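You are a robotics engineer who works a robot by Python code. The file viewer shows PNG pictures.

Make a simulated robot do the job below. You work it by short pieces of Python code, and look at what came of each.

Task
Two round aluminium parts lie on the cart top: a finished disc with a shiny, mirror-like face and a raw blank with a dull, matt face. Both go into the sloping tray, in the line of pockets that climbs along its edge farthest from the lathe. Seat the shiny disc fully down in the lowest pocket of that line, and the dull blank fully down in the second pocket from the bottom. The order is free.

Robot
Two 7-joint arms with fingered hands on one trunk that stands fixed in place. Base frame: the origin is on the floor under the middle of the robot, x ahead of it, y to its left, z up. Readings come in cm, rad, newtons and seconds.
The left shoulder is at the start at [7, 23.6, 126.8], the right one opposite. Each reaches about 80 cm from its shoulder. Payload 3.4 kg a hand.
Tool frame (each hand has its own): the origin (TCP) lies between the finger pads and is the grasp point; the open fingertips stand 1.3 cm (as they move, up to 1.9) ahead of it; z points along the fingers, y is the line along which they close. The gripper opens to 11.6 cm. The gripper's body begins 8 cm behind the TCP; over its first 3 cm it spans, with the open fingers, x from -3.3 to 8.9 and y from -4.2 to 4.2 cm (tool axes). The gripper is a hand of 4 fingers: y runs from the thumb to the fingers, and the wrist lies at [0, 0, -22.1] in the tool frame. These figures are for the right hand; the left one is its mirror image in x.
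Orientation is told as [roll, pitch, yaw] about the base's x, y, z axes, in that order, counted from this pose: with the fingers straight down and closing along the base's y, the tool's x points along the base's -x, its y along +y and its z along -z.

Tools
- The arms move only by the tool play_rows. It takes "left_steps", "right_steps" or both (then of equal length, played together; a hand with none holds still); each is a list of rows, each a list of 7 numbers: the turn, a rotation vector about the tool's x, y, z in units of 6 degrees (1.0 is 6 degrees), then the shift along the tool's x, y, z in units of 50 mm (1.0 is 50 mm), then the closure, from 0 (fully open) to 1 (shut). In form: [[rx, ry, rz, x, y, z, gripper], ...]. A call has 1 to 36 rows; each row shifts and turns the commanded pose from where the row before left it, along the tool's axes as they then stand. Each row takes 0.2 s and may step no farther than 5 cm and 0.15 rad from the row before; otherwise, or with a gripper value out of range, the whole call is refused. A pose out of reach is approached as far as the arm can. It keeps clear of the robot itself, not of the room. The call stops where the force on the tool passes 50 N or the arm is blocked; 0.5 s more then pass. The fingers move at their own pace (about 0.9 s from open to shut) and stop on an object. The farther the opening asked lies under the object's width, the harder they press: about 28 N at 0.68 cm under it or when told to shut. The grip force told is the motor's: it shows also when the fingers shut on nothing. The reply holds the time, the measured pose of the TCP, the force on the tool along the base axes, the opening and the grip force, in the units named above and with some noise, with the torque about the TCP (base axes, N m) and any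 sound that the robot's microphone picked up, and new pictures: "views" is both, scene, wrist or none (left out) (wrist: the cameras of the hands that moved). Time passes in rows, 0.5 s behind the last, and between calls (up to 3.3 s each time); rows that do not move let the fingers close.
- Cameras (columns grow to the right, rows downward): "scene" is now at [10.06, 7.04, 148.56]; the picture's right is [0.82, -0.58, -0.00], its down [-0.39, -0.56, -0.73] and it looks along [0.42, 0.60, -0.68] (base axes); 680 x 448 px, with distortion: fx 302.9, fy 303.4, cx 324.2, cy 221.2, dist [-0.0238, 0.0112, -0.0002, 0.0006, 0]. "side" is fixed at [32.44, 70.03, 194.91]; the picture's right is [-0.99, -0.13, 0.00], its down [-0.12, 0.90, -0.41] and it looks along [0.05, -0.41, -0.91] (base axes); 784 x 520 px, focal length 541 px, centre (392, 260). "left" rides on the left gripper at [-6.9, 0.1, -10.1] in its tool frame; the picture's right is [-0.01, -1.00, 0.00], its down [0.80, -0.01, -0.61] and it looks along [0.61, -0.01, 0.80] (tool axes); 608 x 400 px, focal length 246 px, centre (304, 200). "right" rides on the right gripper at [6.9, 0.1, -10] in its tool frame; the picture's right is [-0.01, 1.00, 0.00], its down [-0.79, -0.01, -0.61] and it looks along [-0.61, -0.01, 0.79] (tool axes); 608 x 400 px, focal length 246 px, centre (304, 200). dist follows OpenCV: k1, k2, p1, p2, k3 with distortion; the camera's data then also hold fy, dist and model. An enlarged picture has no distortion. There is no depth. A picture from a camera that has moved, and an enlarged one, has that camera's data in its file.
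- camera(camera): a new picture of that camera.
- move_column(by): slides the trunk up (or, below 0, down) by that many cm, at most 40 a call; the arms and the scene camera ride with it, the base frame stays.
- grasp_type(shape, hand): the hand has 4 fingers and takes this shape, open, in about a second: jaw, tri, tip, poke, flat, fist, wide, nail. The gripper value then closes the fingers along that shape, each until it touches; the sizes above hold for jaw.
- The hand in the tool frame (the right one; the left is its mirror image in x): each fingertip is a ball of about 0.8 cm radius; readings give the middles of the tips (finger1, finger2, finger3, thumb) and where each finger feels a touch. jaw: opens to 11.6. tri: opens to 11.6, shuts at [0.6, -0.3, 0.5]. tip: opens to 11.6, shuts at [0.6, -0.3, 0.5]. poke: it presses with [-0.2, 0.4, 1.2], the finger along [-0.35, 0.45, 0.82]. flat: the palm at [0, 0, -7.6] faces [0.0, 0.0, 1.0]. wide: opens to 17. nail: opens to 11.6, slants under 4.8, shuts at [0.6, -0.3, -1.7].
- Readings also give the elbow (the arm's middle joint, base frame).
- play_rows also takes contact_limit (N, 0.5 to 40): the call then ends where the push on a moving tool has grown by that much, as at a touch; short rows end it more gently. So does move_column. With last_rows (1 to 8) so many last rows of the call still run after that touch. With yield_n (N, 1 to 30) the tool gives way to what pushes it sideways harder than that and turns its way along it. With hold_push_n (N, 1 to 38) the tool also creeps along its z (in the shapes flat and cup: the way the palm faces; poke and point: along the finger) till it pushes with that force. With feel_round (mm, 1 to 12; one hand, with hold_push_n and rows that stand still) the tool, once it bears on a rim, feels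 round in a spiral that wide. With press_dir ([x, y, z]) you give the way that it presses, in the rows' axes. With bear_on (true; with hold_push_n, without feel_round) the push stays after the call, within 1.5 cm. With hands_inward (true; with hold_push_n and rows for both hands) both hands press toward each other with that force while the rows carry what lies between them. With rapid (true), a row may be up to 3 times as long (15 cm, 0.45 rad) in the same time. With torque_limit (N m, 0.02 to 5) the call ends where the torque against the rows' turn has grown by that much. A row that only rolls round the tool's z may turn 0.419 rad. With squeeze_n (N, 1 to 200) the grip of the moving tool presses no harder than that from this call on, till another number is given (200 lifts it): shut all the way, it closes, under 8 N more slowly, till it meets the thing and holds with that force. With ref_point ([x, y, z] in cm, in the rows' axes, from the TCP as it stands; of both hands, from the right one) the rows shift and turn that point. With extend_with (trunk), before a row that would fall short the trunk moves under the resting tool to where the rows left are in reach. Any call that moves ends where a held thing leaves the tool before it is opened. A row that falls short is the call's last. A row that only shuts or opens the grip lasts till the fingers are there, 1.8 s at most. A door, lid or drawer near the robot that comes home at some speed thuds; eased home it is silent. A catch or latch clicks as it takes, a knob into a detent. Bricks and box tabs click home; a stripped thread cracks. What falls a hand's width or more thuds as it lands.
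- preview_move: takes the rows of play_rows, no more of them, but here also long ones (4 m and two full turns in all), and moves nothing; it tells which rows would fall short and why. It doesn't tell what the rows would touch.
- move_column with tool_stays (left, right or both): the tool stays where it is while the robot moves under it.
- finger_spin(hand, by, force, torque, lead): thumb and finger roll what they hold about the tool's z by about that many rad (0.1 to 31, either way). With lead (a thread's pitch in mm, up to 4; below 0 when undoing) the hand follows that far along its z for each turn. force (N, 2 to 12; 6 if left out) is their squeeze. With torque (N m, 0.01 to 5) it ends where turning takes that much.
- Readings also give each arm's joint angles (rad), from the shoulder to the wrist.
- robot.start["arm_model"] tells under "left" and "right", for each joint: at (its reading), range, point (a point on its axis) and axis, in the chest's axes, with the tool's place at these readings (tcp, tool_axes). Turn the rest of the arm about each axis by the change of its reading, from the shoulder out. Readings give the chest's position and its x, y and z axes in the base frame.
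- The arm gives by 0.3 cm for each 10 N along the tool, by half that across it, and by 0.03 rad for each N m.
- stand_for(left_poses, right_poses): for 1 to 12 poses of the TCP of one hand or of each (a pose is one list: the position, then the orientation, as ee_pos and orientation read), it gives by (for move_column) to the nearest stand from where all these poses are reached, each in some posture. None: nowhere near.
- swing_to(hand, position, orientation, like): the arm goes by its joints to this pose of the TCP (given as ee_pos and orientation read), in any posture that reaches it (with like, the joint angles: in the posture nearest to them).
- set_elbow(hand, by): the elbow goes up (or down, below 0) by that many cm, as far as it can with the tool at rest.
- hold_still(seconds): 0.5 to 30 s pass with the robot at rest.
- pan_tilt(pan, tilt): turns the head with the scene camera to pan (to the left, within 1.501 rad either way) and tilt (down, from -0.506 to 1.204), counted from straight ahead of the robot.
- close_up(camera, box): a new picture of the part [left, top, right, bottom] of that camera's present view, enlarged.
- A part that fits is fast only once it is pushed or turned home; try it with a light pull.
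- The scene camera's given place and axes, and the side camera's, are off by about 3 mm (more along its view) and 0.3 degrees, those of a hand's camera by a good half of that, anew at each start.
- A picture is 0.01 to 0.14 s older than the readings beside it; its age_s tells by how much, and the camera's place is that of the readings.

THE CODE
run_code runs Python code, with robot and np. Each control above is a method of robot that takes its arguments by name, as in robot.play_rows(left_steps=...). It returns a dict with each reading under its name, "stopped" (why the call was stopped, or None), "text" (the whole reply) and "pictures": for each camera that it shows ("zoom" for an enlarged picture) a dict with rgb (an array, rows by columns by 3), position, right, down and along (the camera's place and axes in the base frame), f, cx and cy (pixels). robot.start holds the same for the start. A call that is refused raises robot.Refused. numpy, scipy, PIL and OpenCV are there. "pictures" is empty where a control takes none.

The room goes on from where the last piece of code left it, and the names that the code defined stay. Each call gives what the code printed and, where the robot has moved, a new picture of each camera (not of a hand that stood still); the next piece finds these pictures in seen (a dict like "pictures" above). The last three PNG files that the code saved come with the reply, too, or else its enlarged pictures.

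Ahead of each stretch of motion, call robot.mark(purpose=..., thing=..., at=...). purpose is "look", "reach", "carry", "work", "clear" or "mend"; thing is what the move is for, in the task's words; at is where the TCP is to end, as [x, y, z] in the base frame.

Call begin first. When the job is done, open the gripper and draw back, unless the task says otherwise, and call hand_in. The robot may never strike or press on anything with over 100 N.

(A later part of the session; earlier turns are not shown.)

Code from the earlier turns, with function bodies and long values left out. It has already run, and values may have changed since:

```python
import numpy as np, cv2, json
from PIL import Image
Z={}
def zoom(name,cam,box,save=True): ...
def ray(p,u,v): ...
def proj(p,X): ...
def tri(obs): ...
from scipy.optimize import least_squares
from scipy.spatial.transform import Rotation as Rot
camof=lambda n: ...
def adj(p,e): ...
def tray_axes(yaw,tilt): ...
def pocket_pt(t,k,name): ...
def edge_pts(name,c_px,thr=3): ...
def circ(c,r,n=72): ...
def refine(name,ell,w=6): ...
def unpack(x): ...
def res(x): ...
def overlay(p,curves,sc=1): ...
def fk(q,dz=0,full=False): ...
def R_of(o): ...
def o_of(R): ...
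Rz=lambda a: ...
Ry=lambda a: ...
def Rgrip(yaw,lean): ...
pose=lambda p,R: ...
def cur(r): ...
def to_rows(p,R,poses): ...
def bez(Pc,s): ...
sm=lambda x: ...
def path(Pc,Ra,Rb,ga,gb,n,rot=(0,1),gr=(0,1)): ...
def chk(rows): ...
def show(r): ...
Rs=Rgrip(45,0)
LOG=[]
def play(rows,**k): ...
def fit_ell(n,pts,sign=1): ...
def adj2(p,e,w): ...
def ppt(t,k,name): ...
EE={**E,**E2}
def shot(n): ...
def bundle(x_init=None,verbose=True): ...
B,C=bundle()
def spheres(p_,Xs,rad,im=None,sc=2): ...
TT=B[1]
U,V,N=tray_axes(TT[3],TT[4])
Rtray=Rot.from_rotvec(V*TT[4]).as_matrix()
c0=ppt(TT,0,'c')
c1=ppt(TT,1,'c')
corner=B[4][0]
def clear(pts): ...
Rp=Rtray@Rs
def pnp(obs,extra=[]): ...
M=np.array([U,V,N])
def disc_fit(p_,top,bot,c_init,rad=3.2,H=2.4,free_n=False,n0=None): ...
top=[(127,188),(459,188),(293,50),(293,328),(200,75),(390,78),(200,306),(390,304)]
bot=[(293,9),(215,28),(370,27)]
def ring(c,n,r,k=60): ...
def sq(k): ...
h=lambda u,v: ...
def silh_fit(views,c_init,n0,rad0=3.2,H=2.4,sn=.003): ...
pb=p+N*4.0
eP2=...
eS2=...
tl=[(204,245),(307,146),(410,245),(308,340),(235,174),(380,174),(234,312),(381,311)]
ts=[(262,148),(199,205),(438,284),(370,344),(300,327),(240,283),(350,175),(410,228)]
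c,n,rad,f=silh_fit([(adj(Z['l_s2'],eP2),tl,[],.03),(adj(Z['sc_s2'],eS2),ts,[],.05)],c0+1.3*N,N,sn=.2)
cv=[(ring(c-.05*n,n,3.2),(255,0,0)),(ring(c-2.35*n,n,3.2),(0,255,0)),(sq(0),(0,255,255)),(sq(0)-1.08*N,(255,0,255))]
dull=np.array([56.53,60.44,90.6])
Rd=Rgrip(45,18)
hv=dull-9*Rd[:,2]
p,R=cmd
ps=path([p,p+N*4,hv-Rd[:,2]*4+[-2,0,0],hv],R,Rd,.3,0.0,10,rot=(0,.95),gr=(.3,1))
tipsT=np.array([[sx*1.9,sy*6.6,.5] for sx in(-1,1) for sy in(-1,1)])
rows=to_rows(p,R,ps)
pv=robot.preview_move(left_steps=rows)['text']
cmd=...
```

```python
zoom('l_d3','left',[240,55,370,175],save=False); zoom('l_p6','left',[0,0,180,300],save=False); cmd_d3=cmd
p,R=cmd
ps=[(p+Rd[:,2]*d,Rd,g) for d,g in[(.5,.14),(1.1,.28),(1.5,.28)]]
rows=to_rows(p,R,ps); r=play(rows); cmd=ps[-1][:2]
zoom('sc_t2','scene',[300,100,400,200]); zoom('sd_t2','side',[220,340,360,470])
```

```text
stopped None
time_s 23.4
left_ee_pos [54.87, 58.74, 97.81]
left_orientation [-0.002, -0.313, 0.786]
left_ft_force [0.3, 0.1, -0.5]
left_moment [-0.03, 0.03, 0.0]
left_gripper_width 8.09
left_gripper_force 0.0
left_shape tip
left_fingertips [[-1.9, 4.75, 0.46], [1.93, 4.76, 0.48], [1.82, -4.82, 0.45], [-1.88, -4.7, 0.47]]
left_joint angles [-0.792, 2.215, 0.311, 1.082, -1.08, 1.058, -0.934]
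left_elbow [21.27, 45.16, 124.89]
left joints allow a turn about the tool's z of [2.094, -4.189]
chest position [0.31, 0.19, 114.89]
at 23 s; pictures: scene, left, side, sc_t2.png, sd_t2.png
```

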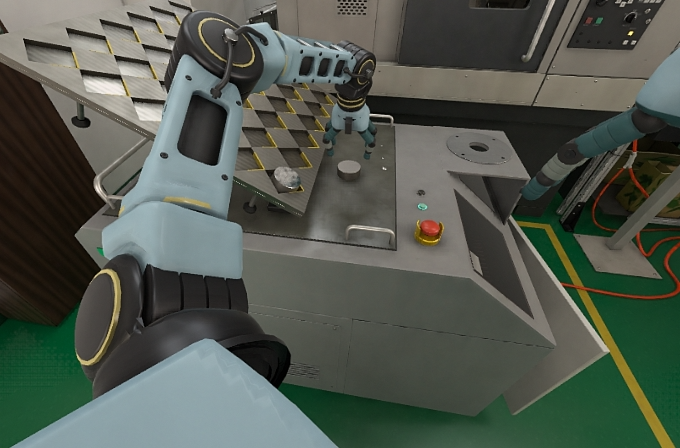

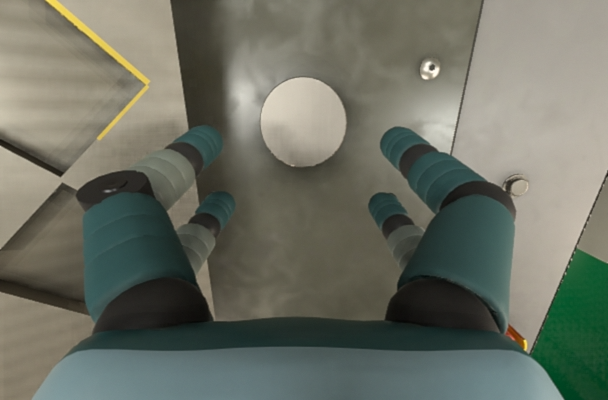

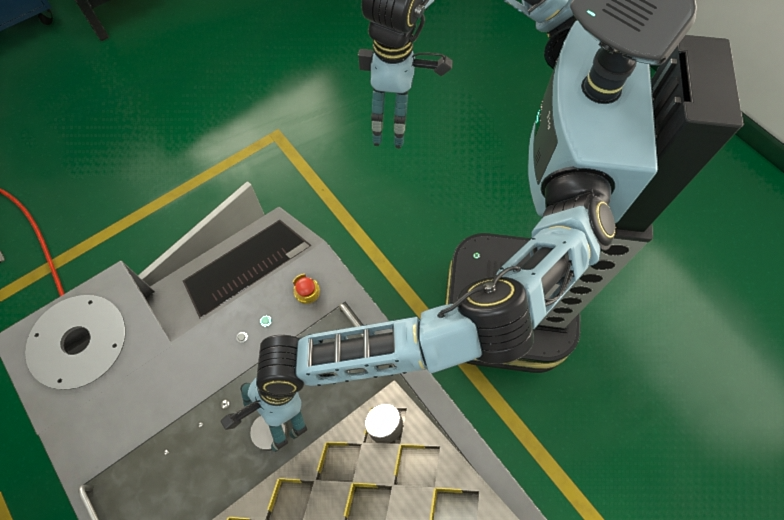

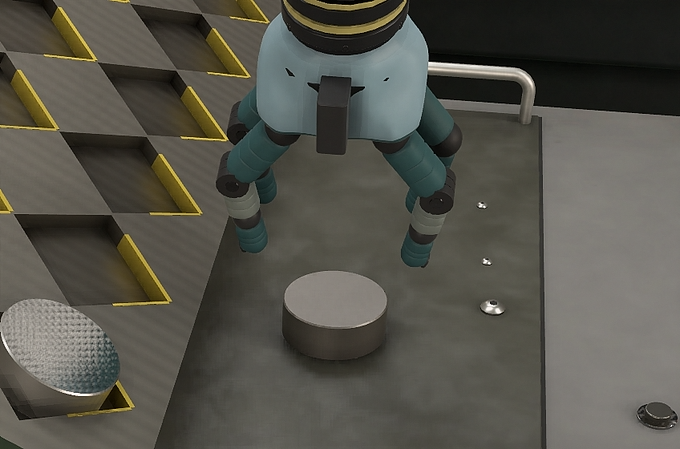

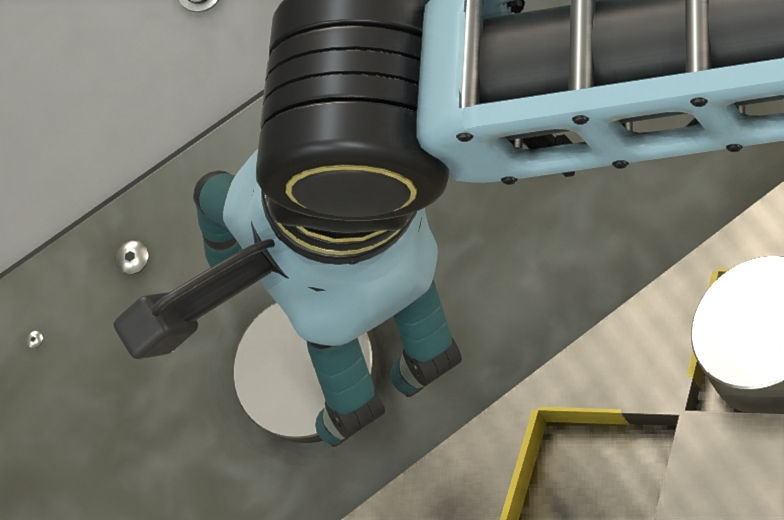

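```python
zoom('l_d4','left',[240,60,370,185]); zoom('l_p7','left',[0,0,200,320]); zoom('sc_k','scene',[318,115,388,190]); cmd_d4=cmd
pS=adj2(Z['sc_t2'],B[0][0],np.zeros(6)); p,R=cmd
def on_x(p_,u,v,x):
    o,d=ray(p_,u,v); o=R.T@(o-p); d=R.T@d; return o+d*(x-o[0])/d[0]
for nm,u,v,x in[('knuckle+',228,184,2.75),('outer+',217,184,2.75),('knuckle-',439,204,2.75),('outer-',454,200,2.),('tip+',253,240,1.9),('tip-',417,254,1.9)]: print(nm,on_x(pS,u,v,x))
Uh=np.array([np.cos(TT[3]),np.sin(TT[3]),0]); print('edge dist',(corner-dull)@Uh,corner)
```

```text
knuckle+ [ 2.75   5.637 -4.425]
outer+ [ 2.75   6.231 -4.357]
knuckle- [ 2.75  -5.489 -4.248]
outer- [ 2.    -6.247 -3.838]
tip+ [1.9   4.589 0.749]
tip- [ 1.9   -4.638  0.712]
edge dist 7.211735952682567 [34.502 48.585 93.445]
at 23 s; pictures: l_d4.png, l_p7.png, sc_k.png
```

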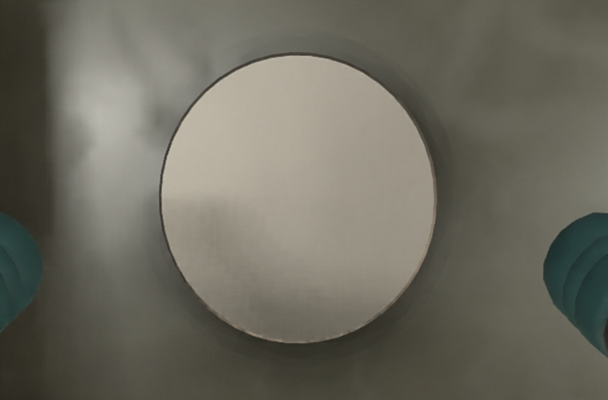

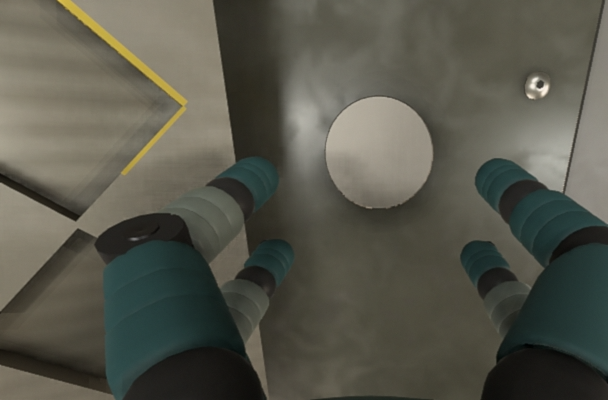

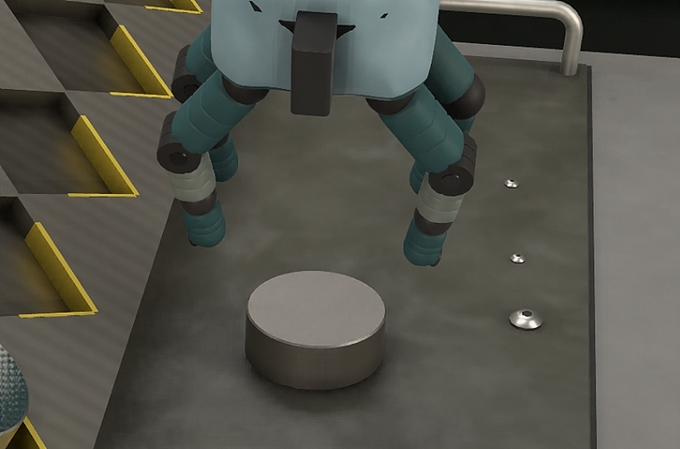

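```python
def camtool(n,R): p_=Z[n]; return R.T@np.array([p_['right'],p_['down'],p_['along']]).T
Bt=Rot.from_matrix([camtool('l_g1',Rs),camtool('l_d4',Rd),camtool('l_d2',Rs),camtool('l_d1',Rs),camtool('l_c4',Rp)]).mean().as_matrix()
def handcam(n,p,R,pos):
    q=dict(Z[n]); Bw=R@Bt; q['right'],q['down'],q['along']=Bw.T; q['position']=p+R@pos; return q
pos0=np.array([-6.87,0.08,-10.03])
# held shiny disc, in tool frame
I3=np.eye(3)
tg=[(126,188),(458,188),(293,51),(293,330)]
c,n,rad,f=silh_fit([(handcam('l_c4',np.zeros(3),I3,pos0),top,bot,.02)],np.zeros(3),np.array([0,0,-1.]),rad0=3.2); print('held, nominal cam',c,rad)
# mount offset: along the camera's down axis and sideways so that the held disc is at the touch centre
k=(0-c[0])/Bt[0,1]; pos1=pos0+k*Bt[:,1]+np.array([0,0.03-c[1],0]); print(k,pos1,'held top z',c[2]+k*Bt[2,1])
e4=fit_ell('l_d4',[(162,198),(298,55),(434,198),(298,342),(202,97),(394,97),(202,299),(394,299)])
def on_plane(p_,e,z):
    X=np.array([(lambda o,d:o+d*(z-o[2])/d[2])(*ray(p_,u,v)) for u,v in e])
    return least_squares(lambda c:np.linalg.norm(X[:,:2]-c[:2],axis=1)-c[2],[*X[:,:2].mean(0),3.1],loss='soft_l1',f_scale=.02).x
for z in(90.45,90.6,90.75): print(z,on_plane(handcam('l_d4',*cmd_d4,pos1),e4,z), on_plane(handcam('l_d2',np.array([50.05,45.72,93.]),Rs,pos1),EE[('l_d2',2)],z))
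outer=[(159,198),(298,52),(437,198),(298,344)]
for z in(90.45,90.6,90.75): print('outer',z,on_plane(handcam('l_d4',*cmd_d4,pos1),outer,z-.05))
print(cmd_d4[0],LOG[-1]['left_ee_pos'],Z['l_d4']['position']-Rd@pos0)
```

```text
held, nominal cam [-0.18   0.176 -0.115] 3.192288224592346
0.22682362147021715 [ -6.69   -0.068 -10.168] held top z -0.25261276745821004
l_d4 72 [297.9 199.  273.3 288.  175. ]
90.45 [56.667 60.476  3.169] [50.148 45.628  3.215]
90.6 [56.671 60.481  3.144] [50.204 45.684  3.177]
90.75 [56.675 60.485  3.119] [50.259 45.74   3.139]
outer 90.45 [56.678 60.485  3.223]
outer 90.6 [56.682 60.49   3.198]
outer 90.75 [56.686 60.494  3.173]
[54.891 58.801 97.733] [54.87, 58.74, 97.81] [54.778 58.625 97.758]
at 23 s; pictures: none, as the robot has not moved
```

```python
Rd2=Rgrip(45,22); PIN=np.array([1.88,0,.42]); G=np.array([56.64,60.47,90.08]); tg=G-Rd2@PIN; print(tg)
p,R=cmd
ps=path([p,p+(tg-p)*[.6,.6,.3],tg+[-.2,-.2,2],tg],R,Rd2,.28,.31,6,rot=(0,.7))
rows=to_rows(p,R,ps); chk(rows); pv=robot.preview_move(left_steps=rows)['text']; print(pv)
if pv.startswith('every row'):
    robot.mark(purpose='reach',thing='dull blank',at=[float(x) for x in tg])
    r=play(rows); cmd=ps[-1][:2]
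    zoom('l_d5','left',[190,110,420,280]); zoom('sc_k2','scene',[318,135,388,195]); zoom('sd_k2','side',[230,380,330,470])
```

```text
[57.761 61.591 91.174]
rows 6 max step cm 1.7429926365018393 max turn rad 0.020783382994270003
every row is in reach
left fingertips at the last pose, as now bent (base frame): [[55.7, 66.2, 91.5], [53.3, 63.7, 90.1], [60.0, 57.0, 90.1], [62.4, 59.6, 91.5]]
stopped None
time_s 25.2
left_ee_pos [57.66, 61.44, 91.29]
left_orientation [-0.003, -0.382, 0.785]
left_ft_force [0.5, -0.2, 0.4]
left_moment [0.0, -0.01, 0.01]
left_gripper_width 8.08
left_gripper_force 0.1
left_shape tip
left_fingertips [[-1.85, 4.75, 0.52], [1.95, 4.75, 0.5], [1.82, -4.82, 0.45], [-1.98, -4.84, 0.48]]
left_joint angles [-1.108, 2.264, 0.398, 0.871, -0.998, 0.878, -1.009]
left_elbow [24.8, 43.95, 120.52]
left joints allow a turn about the tool's z of [1.92, -4.189]
chest position [0.33, 0.19, 114.89]
at 25 s; pictures: scene, left, side, l_d5.png, sc_k2.png, sd_k2.png
```

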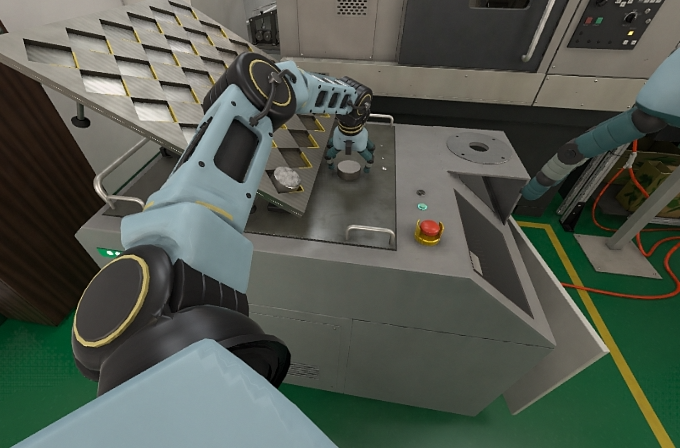

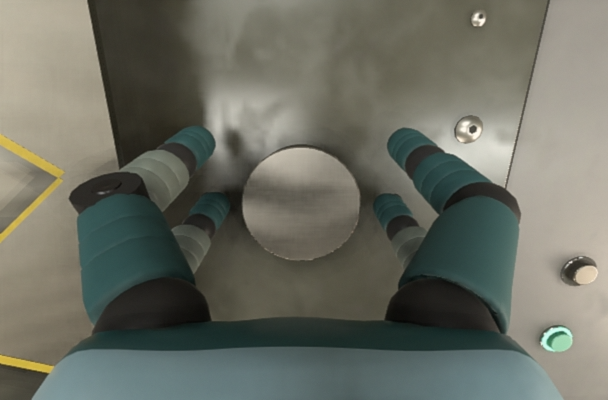

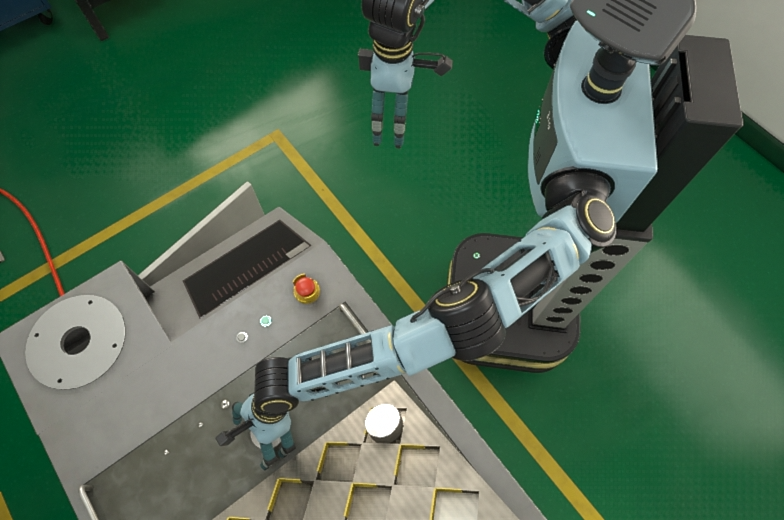

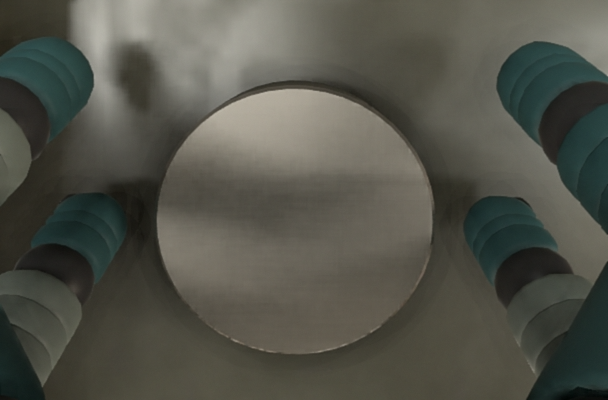

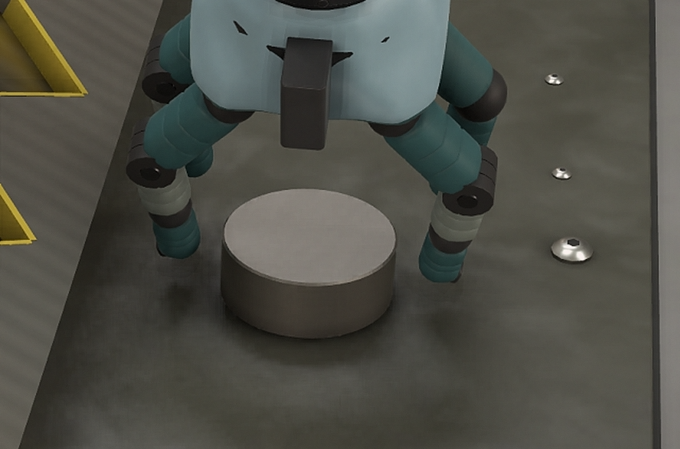

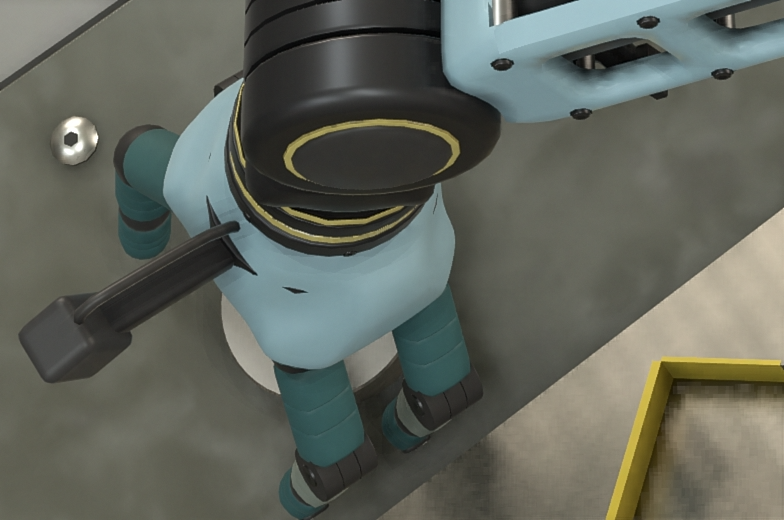

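```python
t5=[(157,218),(434,218),(295,354),(295,86),(199,318),(392,316)]
g=Z['l_d5']['rgb']; Image.fromarray(cv2.resize(np.clip(g*1.8,0,255).astype(np.uint8),None,fx=2,fy=2,interpolation=cv2.INTER_CUBIC)).save('b.png')
nT=Rd2.T@[0,0,1.]
c,n,rad,f=silh_fit([(handcam('l_d5',np.zeros(3),I3,pos1),t5,[],.02)],np.array([1.7,0,0]),nT,rad0=3.2); print(c,rad,f)
d=Rd2@(c-PIN); print('disc top centre from pinch point: V,Uh,z',d@V,d@Uh,d[2])
```

```text
[1.675 0.001 0.123] 3.1992764066156774 [-1.8 -0.3  0.2  0.6  0.8 -0.2  0.1  0.1 -0. ]
disc top centre from pinch point: V,Uh,z 0.0792111286069286 0.0005139990141298556 0.35240577693627423
at 25 s; pictures: b.png
```

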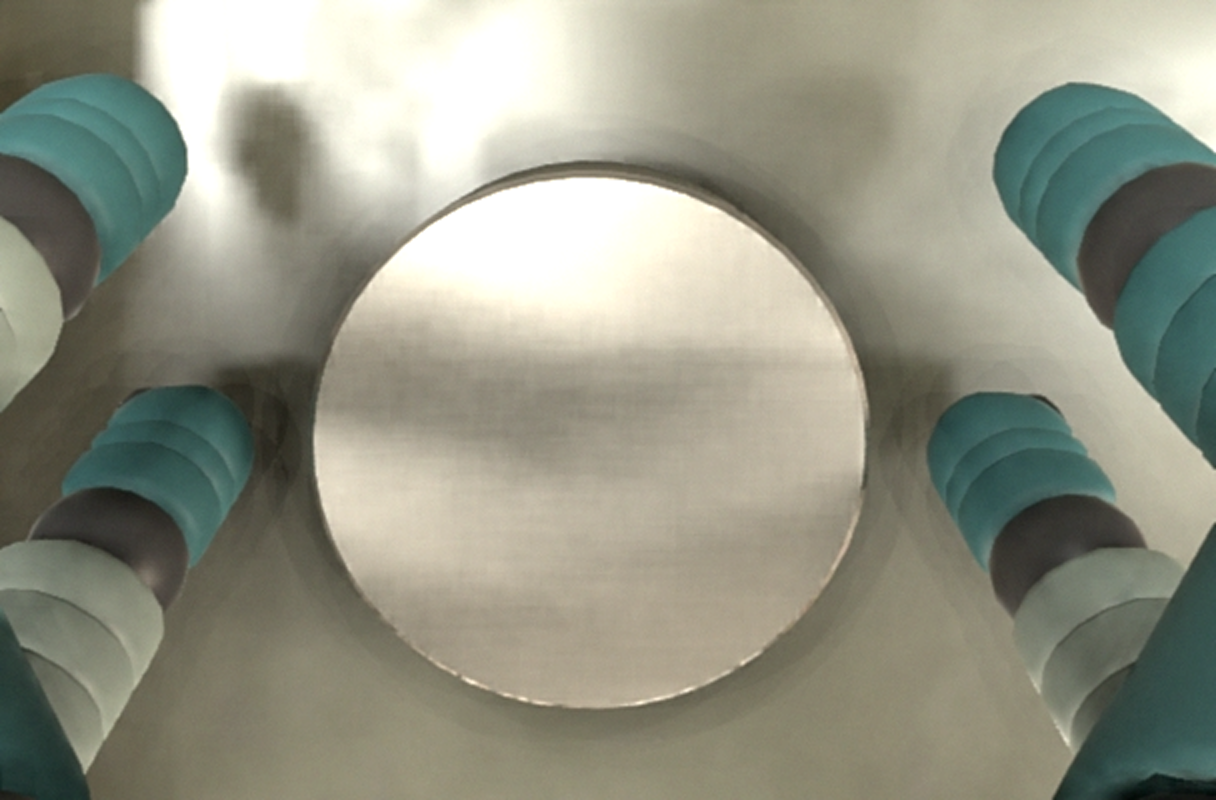

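```python
p,R=cmd; q=p+0.07*V+[0,0,-.2]
ps=[(q,Rd2,.38),(q,Rd2,.48),(q,Rd2,.6),(q,Rd2,.6)]
rows=to_rows(p,R,ps); r=play(rows,squeeze_n=22); cmd=ps[-1][:2]
zoom('l_g2','left',[190,110,420,280]); zoom('sc_g2','scene',[318,135,388,195])
```

```text
stopped None
time_s 27.4
left_ee_pos [57.76, 61.58, 91.08]
left_orientation [-0.002, -0.385, 0.788]
left_ft_force [-0.8, 0.1, 0.4]
left_mean force [-0.18, 0.32, 0.08]
left_moment [-0.02, -0.02, 0.02]
left_gripper_width 5.1
left_gripper_force 0.1
left_shape tip
left_fingertips [[-1.85, 3.07, 0.37], [1.88, 3.82, 0.6], [1.89, -3.7, 0.53], [-1.88, -3.08, 0.54]]
left_touch [None, [1.86, 3.16, 0.6], [1.91, -3.22, 0.46], None]
left_joint angles [-1.122, 2.267, 0.403, 0.859, -0.991, 0.876, -1.014]
left_elbow [24.51, 43.91, 120.49]
left joints allow a turn about the tool's z of [1.92, -4.363]
chest position [0.31, 0.18, 114.89]
at 27 s; pictures: scene, left, side, l_g2.png, sc_g2.png
```

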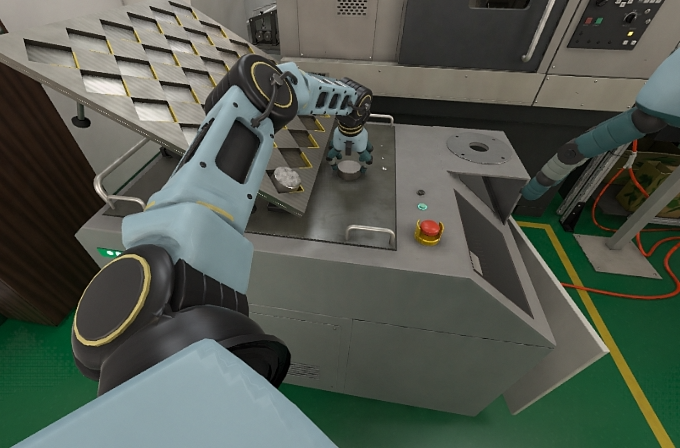

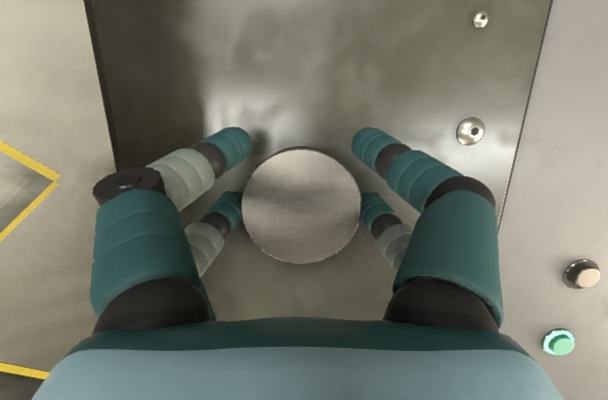

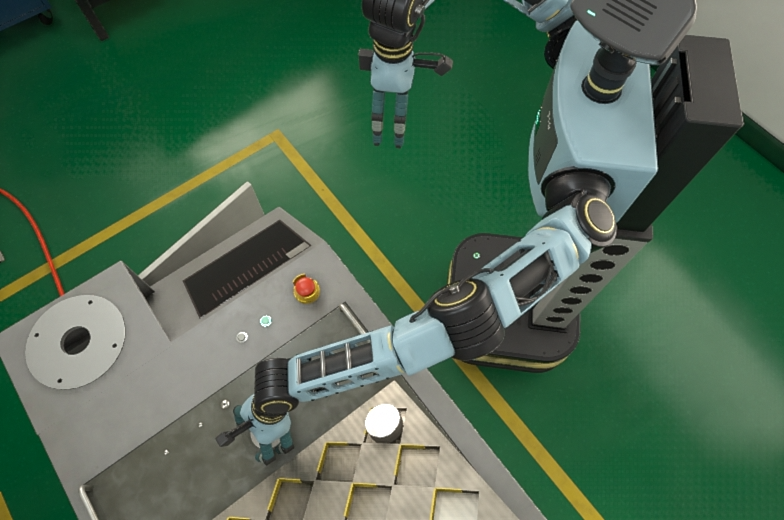

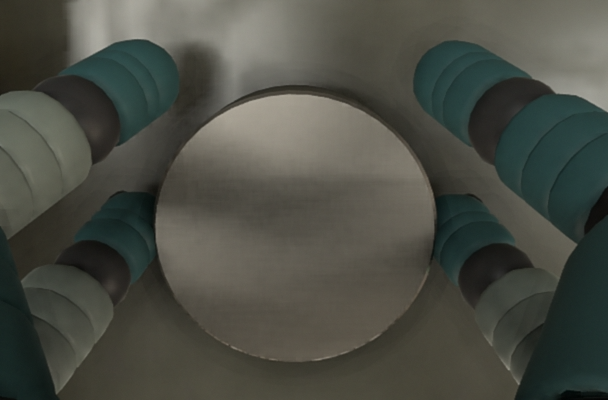

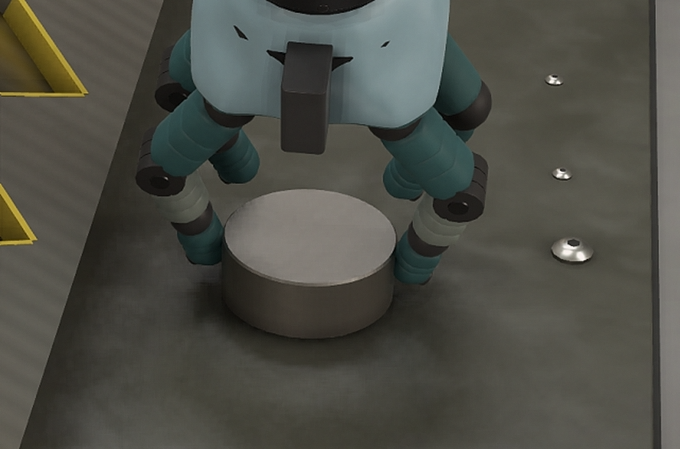

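```python
r=play([[0,0,0,0,0,0,1.0]],squeeze_n=22)
zoom('l_g3','left',[190,110,420,280]); zoom('sc_g3','scene',[318,135,388,195])
```

```text
stopped None
time_s 29.5
left_ee_pos [57.79, 61.61, 91.07]
left_orientation [-0.002, -0.385, 0.788]
left_ft_force [0.1, -0.2, 1.2]
left_mean force [0.21, 0.42, 0.42]
left_moment [-0.01, 0.0, 0.0]
left_gripper_width 1.84
left_gripper_force 20.0
left_shape tip
left_fingertips [[-1.89, 0.52, 0.4], [1.88, 3.82, 0.6], [1.88, -3.83, 0.53], [-1.92, -0.44, 0.43]]
left_touch [None, [1.73, 3.21, 0.48], [1.91, -3.21, 0.42], None]
left_joint angles [-1.122, 2.265, 0.403, 0.859, -0.993, 0.874, -1.014]
left_elbow [24.51, 43.91, 120.49]
left joints allow a turn about the tool's z of [1.92, -4.363]
chest position [0.33, 0.18, 114.89]
at 29 s; pictures: scene, left, side, l_g3.png, sc_g3.png
```

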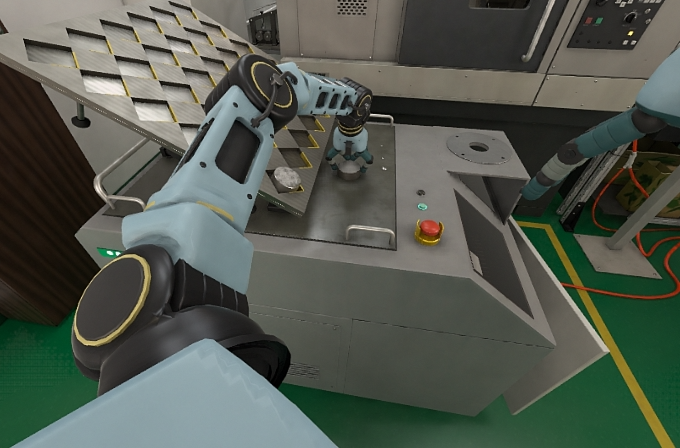

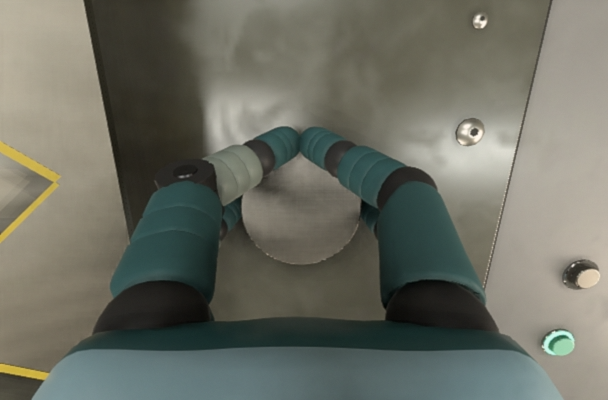

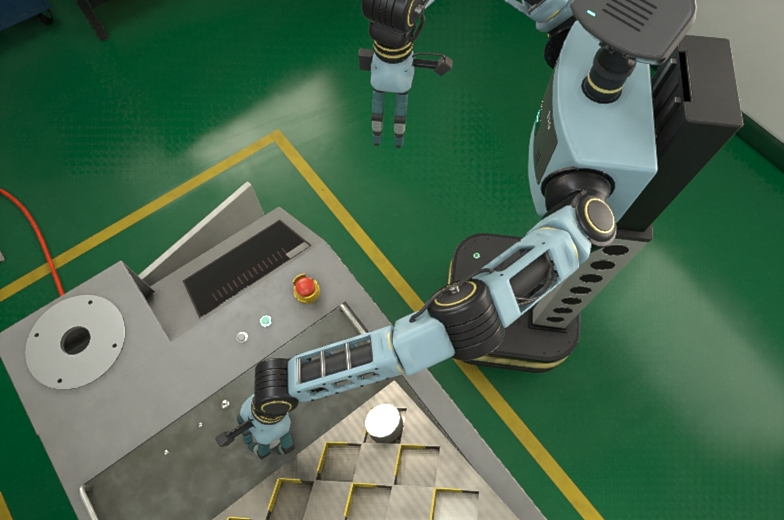

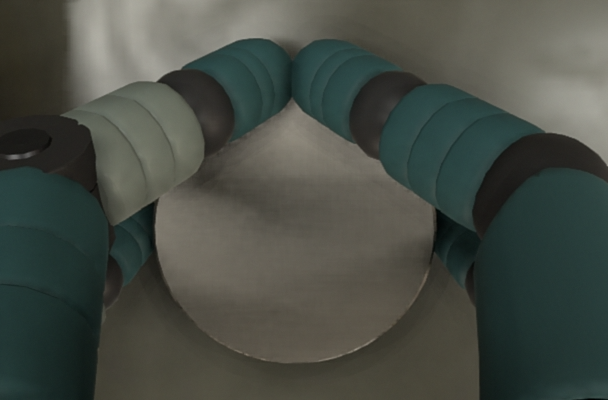

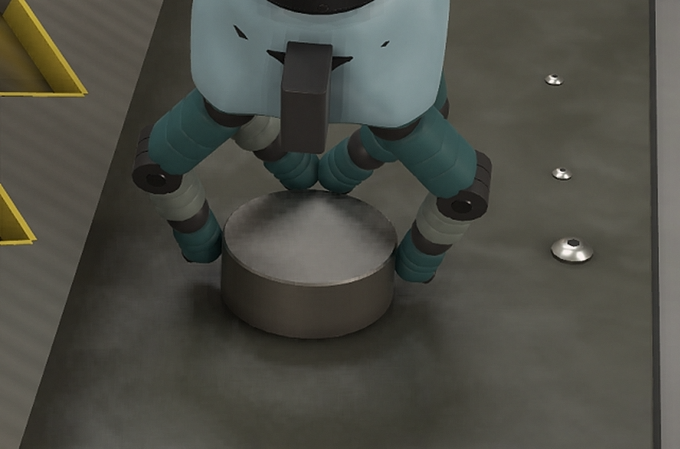

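```python
robot.mark(purpose='carry',thing='dull blank',at=[float(x) for x in c1+0.8*N-Rtray@Rd2@PIN])
p,R=cmd; ps=[(p+[0,0,d],Rd2,1.) for d in(.25,.65,1.0,1.0,1.0)]
rows=to_rows(p,R,ps); r=play(rows); cmd=ps[-1][:2]
zoom('l_g4','left',[190,110,420,280]); zoom('sc_g4','scene',[318,135,388,195])
```

```text
stopped stopped in row 2 (left hand): the held thing left the tool; the commanded pose is now the measured one
time_s 30.3
left_ee_pos [57.71, 61.67, 91.13]
left_orientation [-0.002, -0.385, 0.788]
left_ft_force [0.3, 0.7, 0.9]
left_moment [0.01, -0.02, -0.01]
left_gripper_width 1.86
left_gripper_force 19.9
left_shape tip
left_fingertips [[-1.89, 0.52, 0.4], [1.86, 3.69, 0.52], [1.88, -3.73, 0.5], [-1.9, -0.39, 0.32]]
left_touch [None, [1.76, 3.25, 0.5], [1.93, -3.23, 0.57], None]
left_joint angles [-1.122, 2.265, 0.401, 0.859, -0.991, 0.874, -1.016]
left_elbow [24.51, 43.91, 120.49]
left joints allow a turn about the tool's z of [1.92, -4.363]
chest position [0.32, 0.18, 114.89]
at 31 s; pictures: scene, side, l_g4.png, sc_g4.png
```

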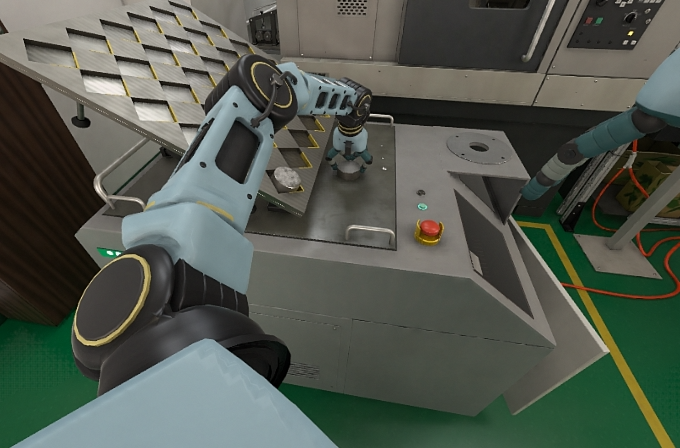

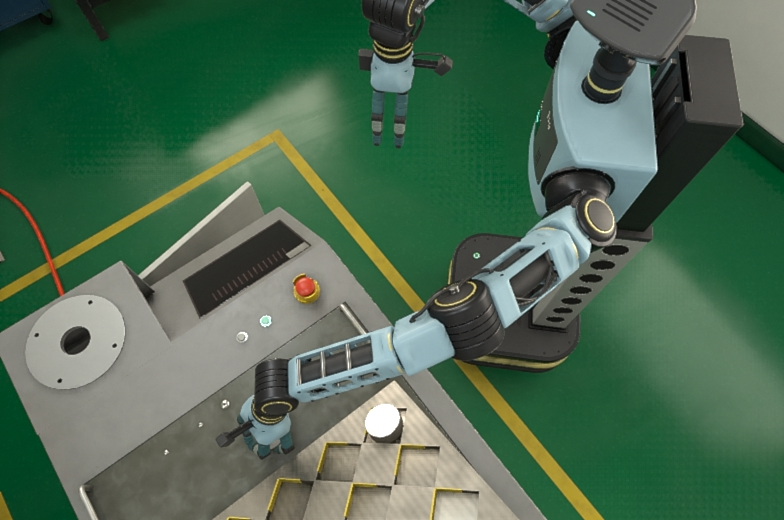

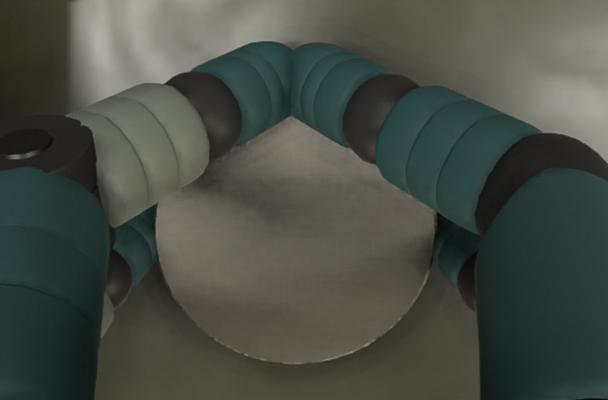

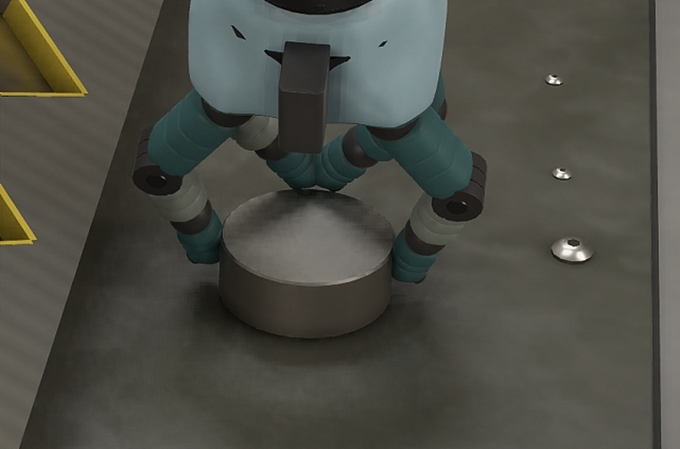

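```python
p=np.array([57.76,61.63,91.08]); R=Rd2; ps=[(p+[0,0,d],Rd2,1.) for d in(.25,.65,1.0,1.0,1.0)]
rows=to_rows(p,R,ps); r=play(rows); cmd=ps[-1][:2]
zoom('l_g4','left',[190,110,420,280]); zoom('sc_g4','scene',[318,135,388,195])
```

```text
stopped None
time_s 33.8
left_ee_pos [57.74, 61.65, 91.94]
left_orientation [-0.002, -0.385, 0.788]
left_ft_force [0.4, 0.3, -2.0]
left_mean force [0.34, -0.03, -1.93]
left_moment [-0.03, 0.0, 0.0]
left_gripper_width 1.87
left_gripper_force 22.3
left_shape tip
left_fingertips [[-1.84, 0.46, 0.45], [1.86, 3.69, 0.52], [1.88, -3.73, 0.5], [-1.9, -0.39, 0.32]]
left_touch [None, [1.79, 3.18, 0.52], [1.9, -3.19, 0.44], None]
left_joint angles [-1.096, 2.265, 0.396, 0.864, -0.997, 0.892, -1.016]
left_elbow [24.61, 43.78, 120.83]
left joints allow a turn about the tool's z of [1.92, -4.189]
chest position [0.23, 0.25, 114.95]
at 34 s; pictures: scene, left, side, l_g4.png, sc_g4.png
```

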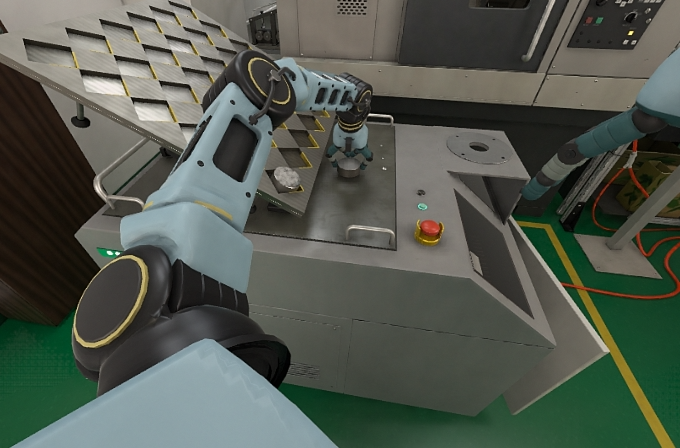

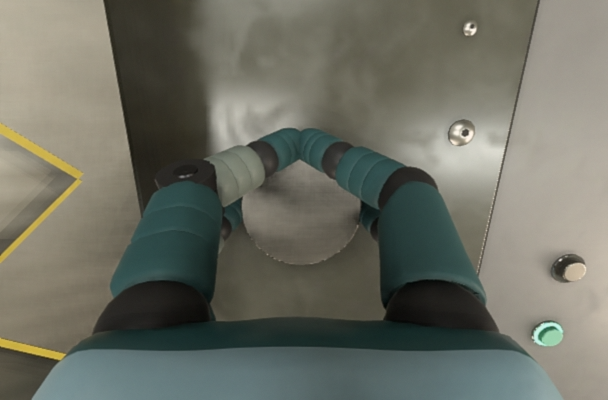

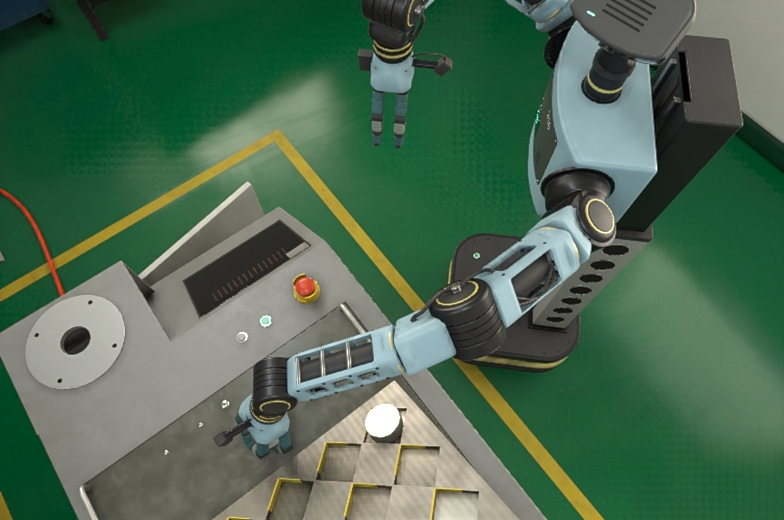

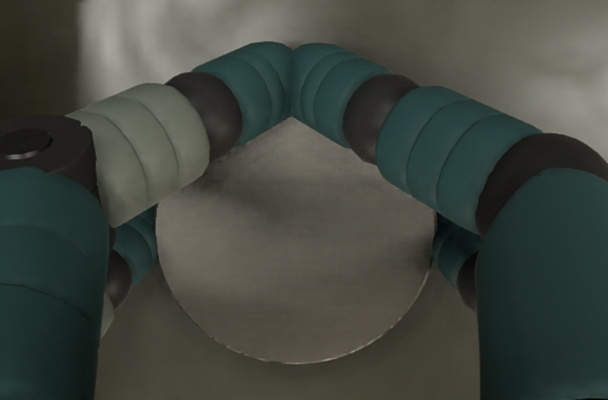

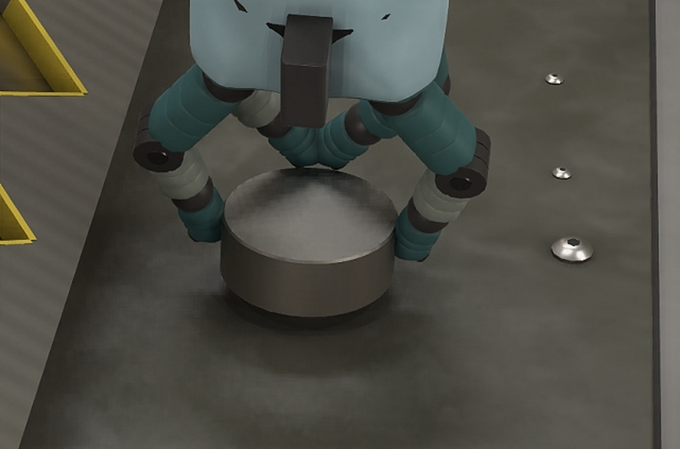

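```python
Rp2=Rtray@Rd2; PIN2=np.array([1.87,0,.5])
hp2=c1+3.4*N+0.13*V-Rp2@PIN2
p,R=cmd
ptsT=np.vstack([ring(PIN2-1.85*nT,nT,3.2,24),[[1.9,6.2,-4.4],[1.9,5.5,-2],[1.9,4.6,.5],[1.9,3.8,1.4],[-1.9,4.2,-4.4],[-6.9,0,-8]]])
ps=path([p,p+[0.5,-0.5,14.5],hp2+8*N+[3,-1,0],hp2],R,Rp2,1,1,18,rot=(.25,.88))
print([round(float(clear(q+ptsT@Q.T)),1) for q,Q,g in ps]); print(np.array([q for q,_,_ in ps]))
rows=to_rows(p,R,ps); chk(rows); pv=robot.preview_move(left_steps=rows)['text']; print(pv)
```

```text
[1.9, 2.5, 2.7, 3.6, 4.3, 5.5, 6.6, 7.4, 7.9, 8.1, 7.9, 7.5, 6.7, 5.7, 4.5, 3.3, 2.3, 1.5]
[[ 57.767  61.603  92.824]
 [ 57.698  61.553  94.012]
 [ 57.449  61.477  95.572]
 [ 56.905  61.371  97.406]
 [ 55.971  61.239  99.387]
 [ 54.602  61.091 101.374]
 [ 52.816  60.943 103.238]
 [ 50.681  60.815 104.881]
 [ 48.289  60.726 106.24 ]
 [ 45.739  60.695 107.278]
 [ 43.133  60.738 107.974]
 [ 40.573  60.871 108.318]
 [ 38.167  61.104 108.311]
 [ 36.024  61.436 107.975]
 [ 34.254  61.847 107.373]
 [ 32.932  62.29  106.629]
 [ 32.066  62.687 105.916]
 [ 31.598  62.963 105.407]]
rows 18 max step cm 2.753387617967266 max turn rad 0.05804872868816826
every row is in reach
left fingertips at the last pose, as now bent (base frame): [[32.7, 64.4, 105.9], [27.7, 64.4, 106.1], [32.3, 59.9, 102.5], [33.3, 63.8, 105.5]]
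at 36 s; pictures: scene, side
```

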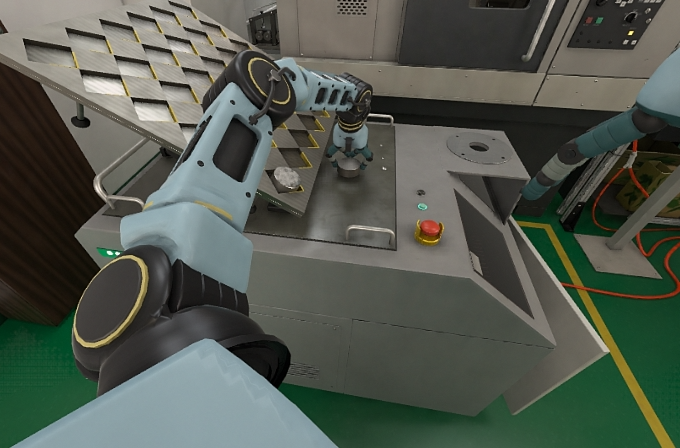

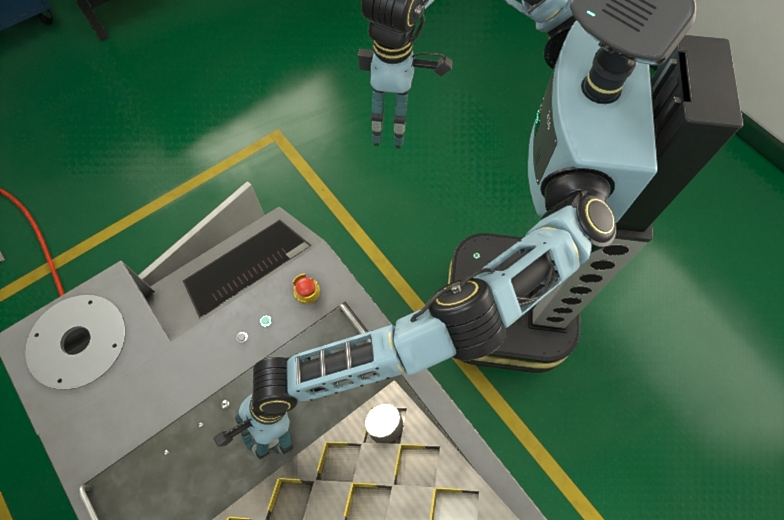

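```python
r=play(rows); cmd=ps[-1][:2]; print(cmd[0],o_of(cmd[1]))
zoom('l_e1','left',[190,110,420,280]); zoom('l_e0','left',[0,0,608,400],save=False)
zoom('sc_e1','scene',[215,120,305,200])
zoom('sd_e1','side',[350,395,470,500])
```

```text
stopped None
time_s 42.3
left_ee_pos [31.57, 62.9, 105.21]
left_orientation [0.532, -0.332, 0.592]
left_ft_force [-0.6, -0.3, -2.1]
left_moment [-0.01, -0.04, 0.01]
left_gripper_width 1.88
left_gripper_force 22.5
left_shape tip
left_fingertips [[-1.84, 0.46, 0.45], [1.86, 3.69, 0.52], [1.88, -3.73, 0.5], [-1.9, -0.39, 0.32]]
left_touch [None, [1.85, 3.15, 0.49], [1.91, -3.12, 0.42], None]
left_joint angles [0.309, 2.337, -0.585, 1.936, -1.569, 1.271, -0.771]
left_elbow [3.98, 44.49, 132.64]
left joints allow a turn about the tool's z of [2.094, -3.665]
chest position [0.13, 0.33, 114.76]
[ 31.598  62.963 105.407] [ 0.541 -0.333  0.591]
at 43 s; pictures: scene, left, side, l_e1.png, sc_e1.png, sd_e1.png
```

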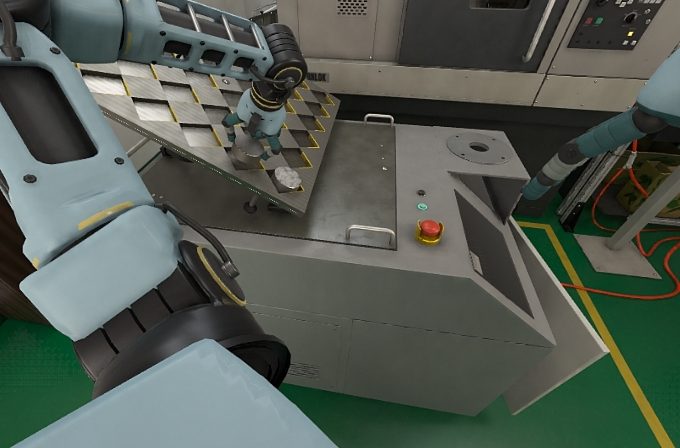

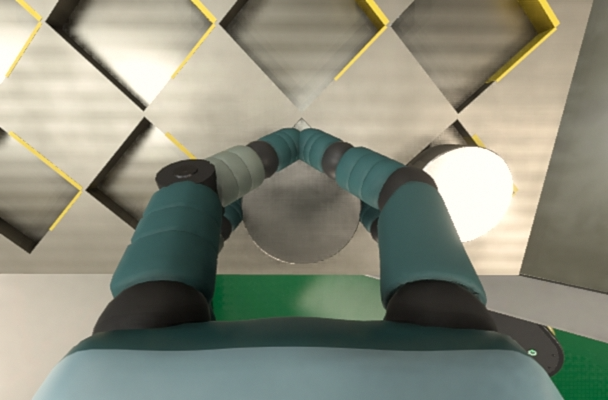

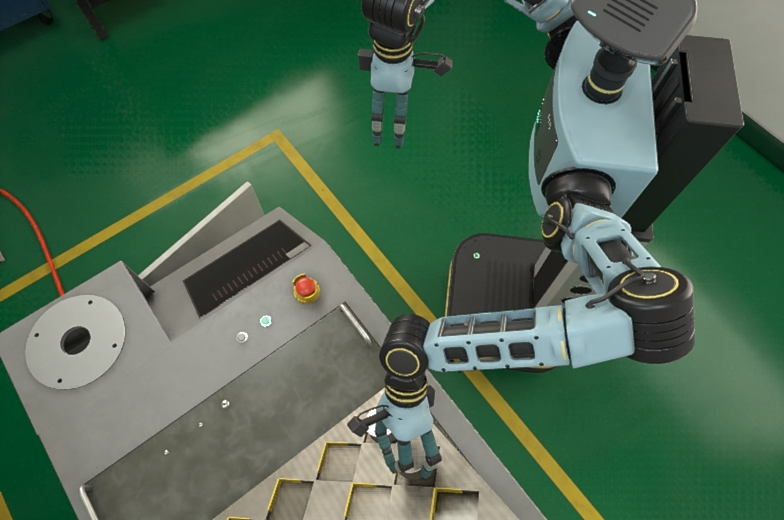

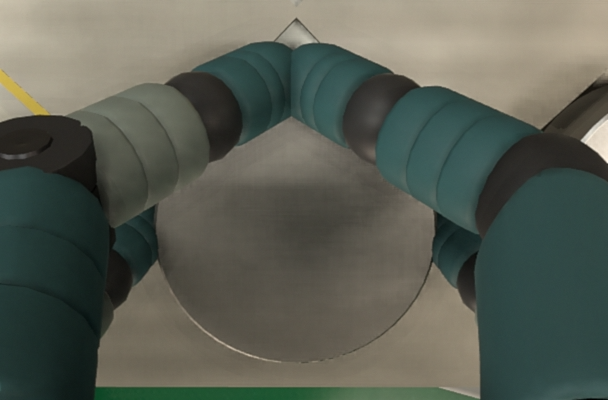

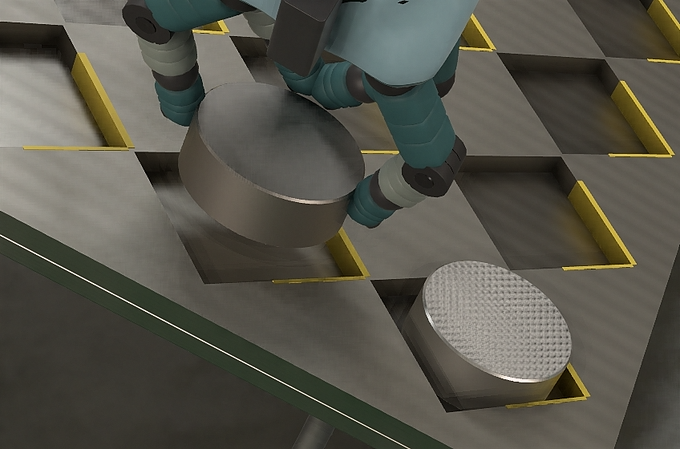

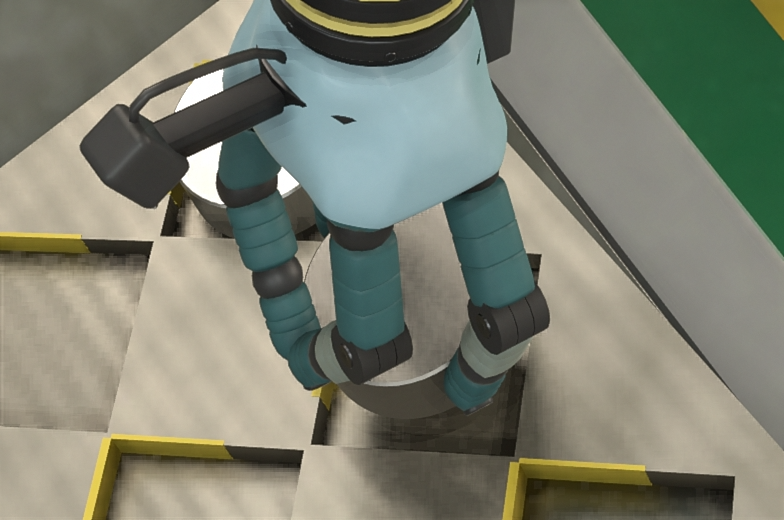

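```python
zoom('l_e2','left',[0,0,320,260]); zoom('l_e3','left',[288,0,608,280]); zoom('sc_e2','scene',[220,130,280,178],save=False)
Image.fromarray(cv2.resize(np.clip(Z['sc_e2']['rgb']*1.5,0,255).astype(np.uint8),None,fx=2,fy=2,interpolation=cv2.INTER_CUBIC)).save('b.png')
```

```text
at 46 s; pictures: l_e2.png, l_e3.png, b.png
```

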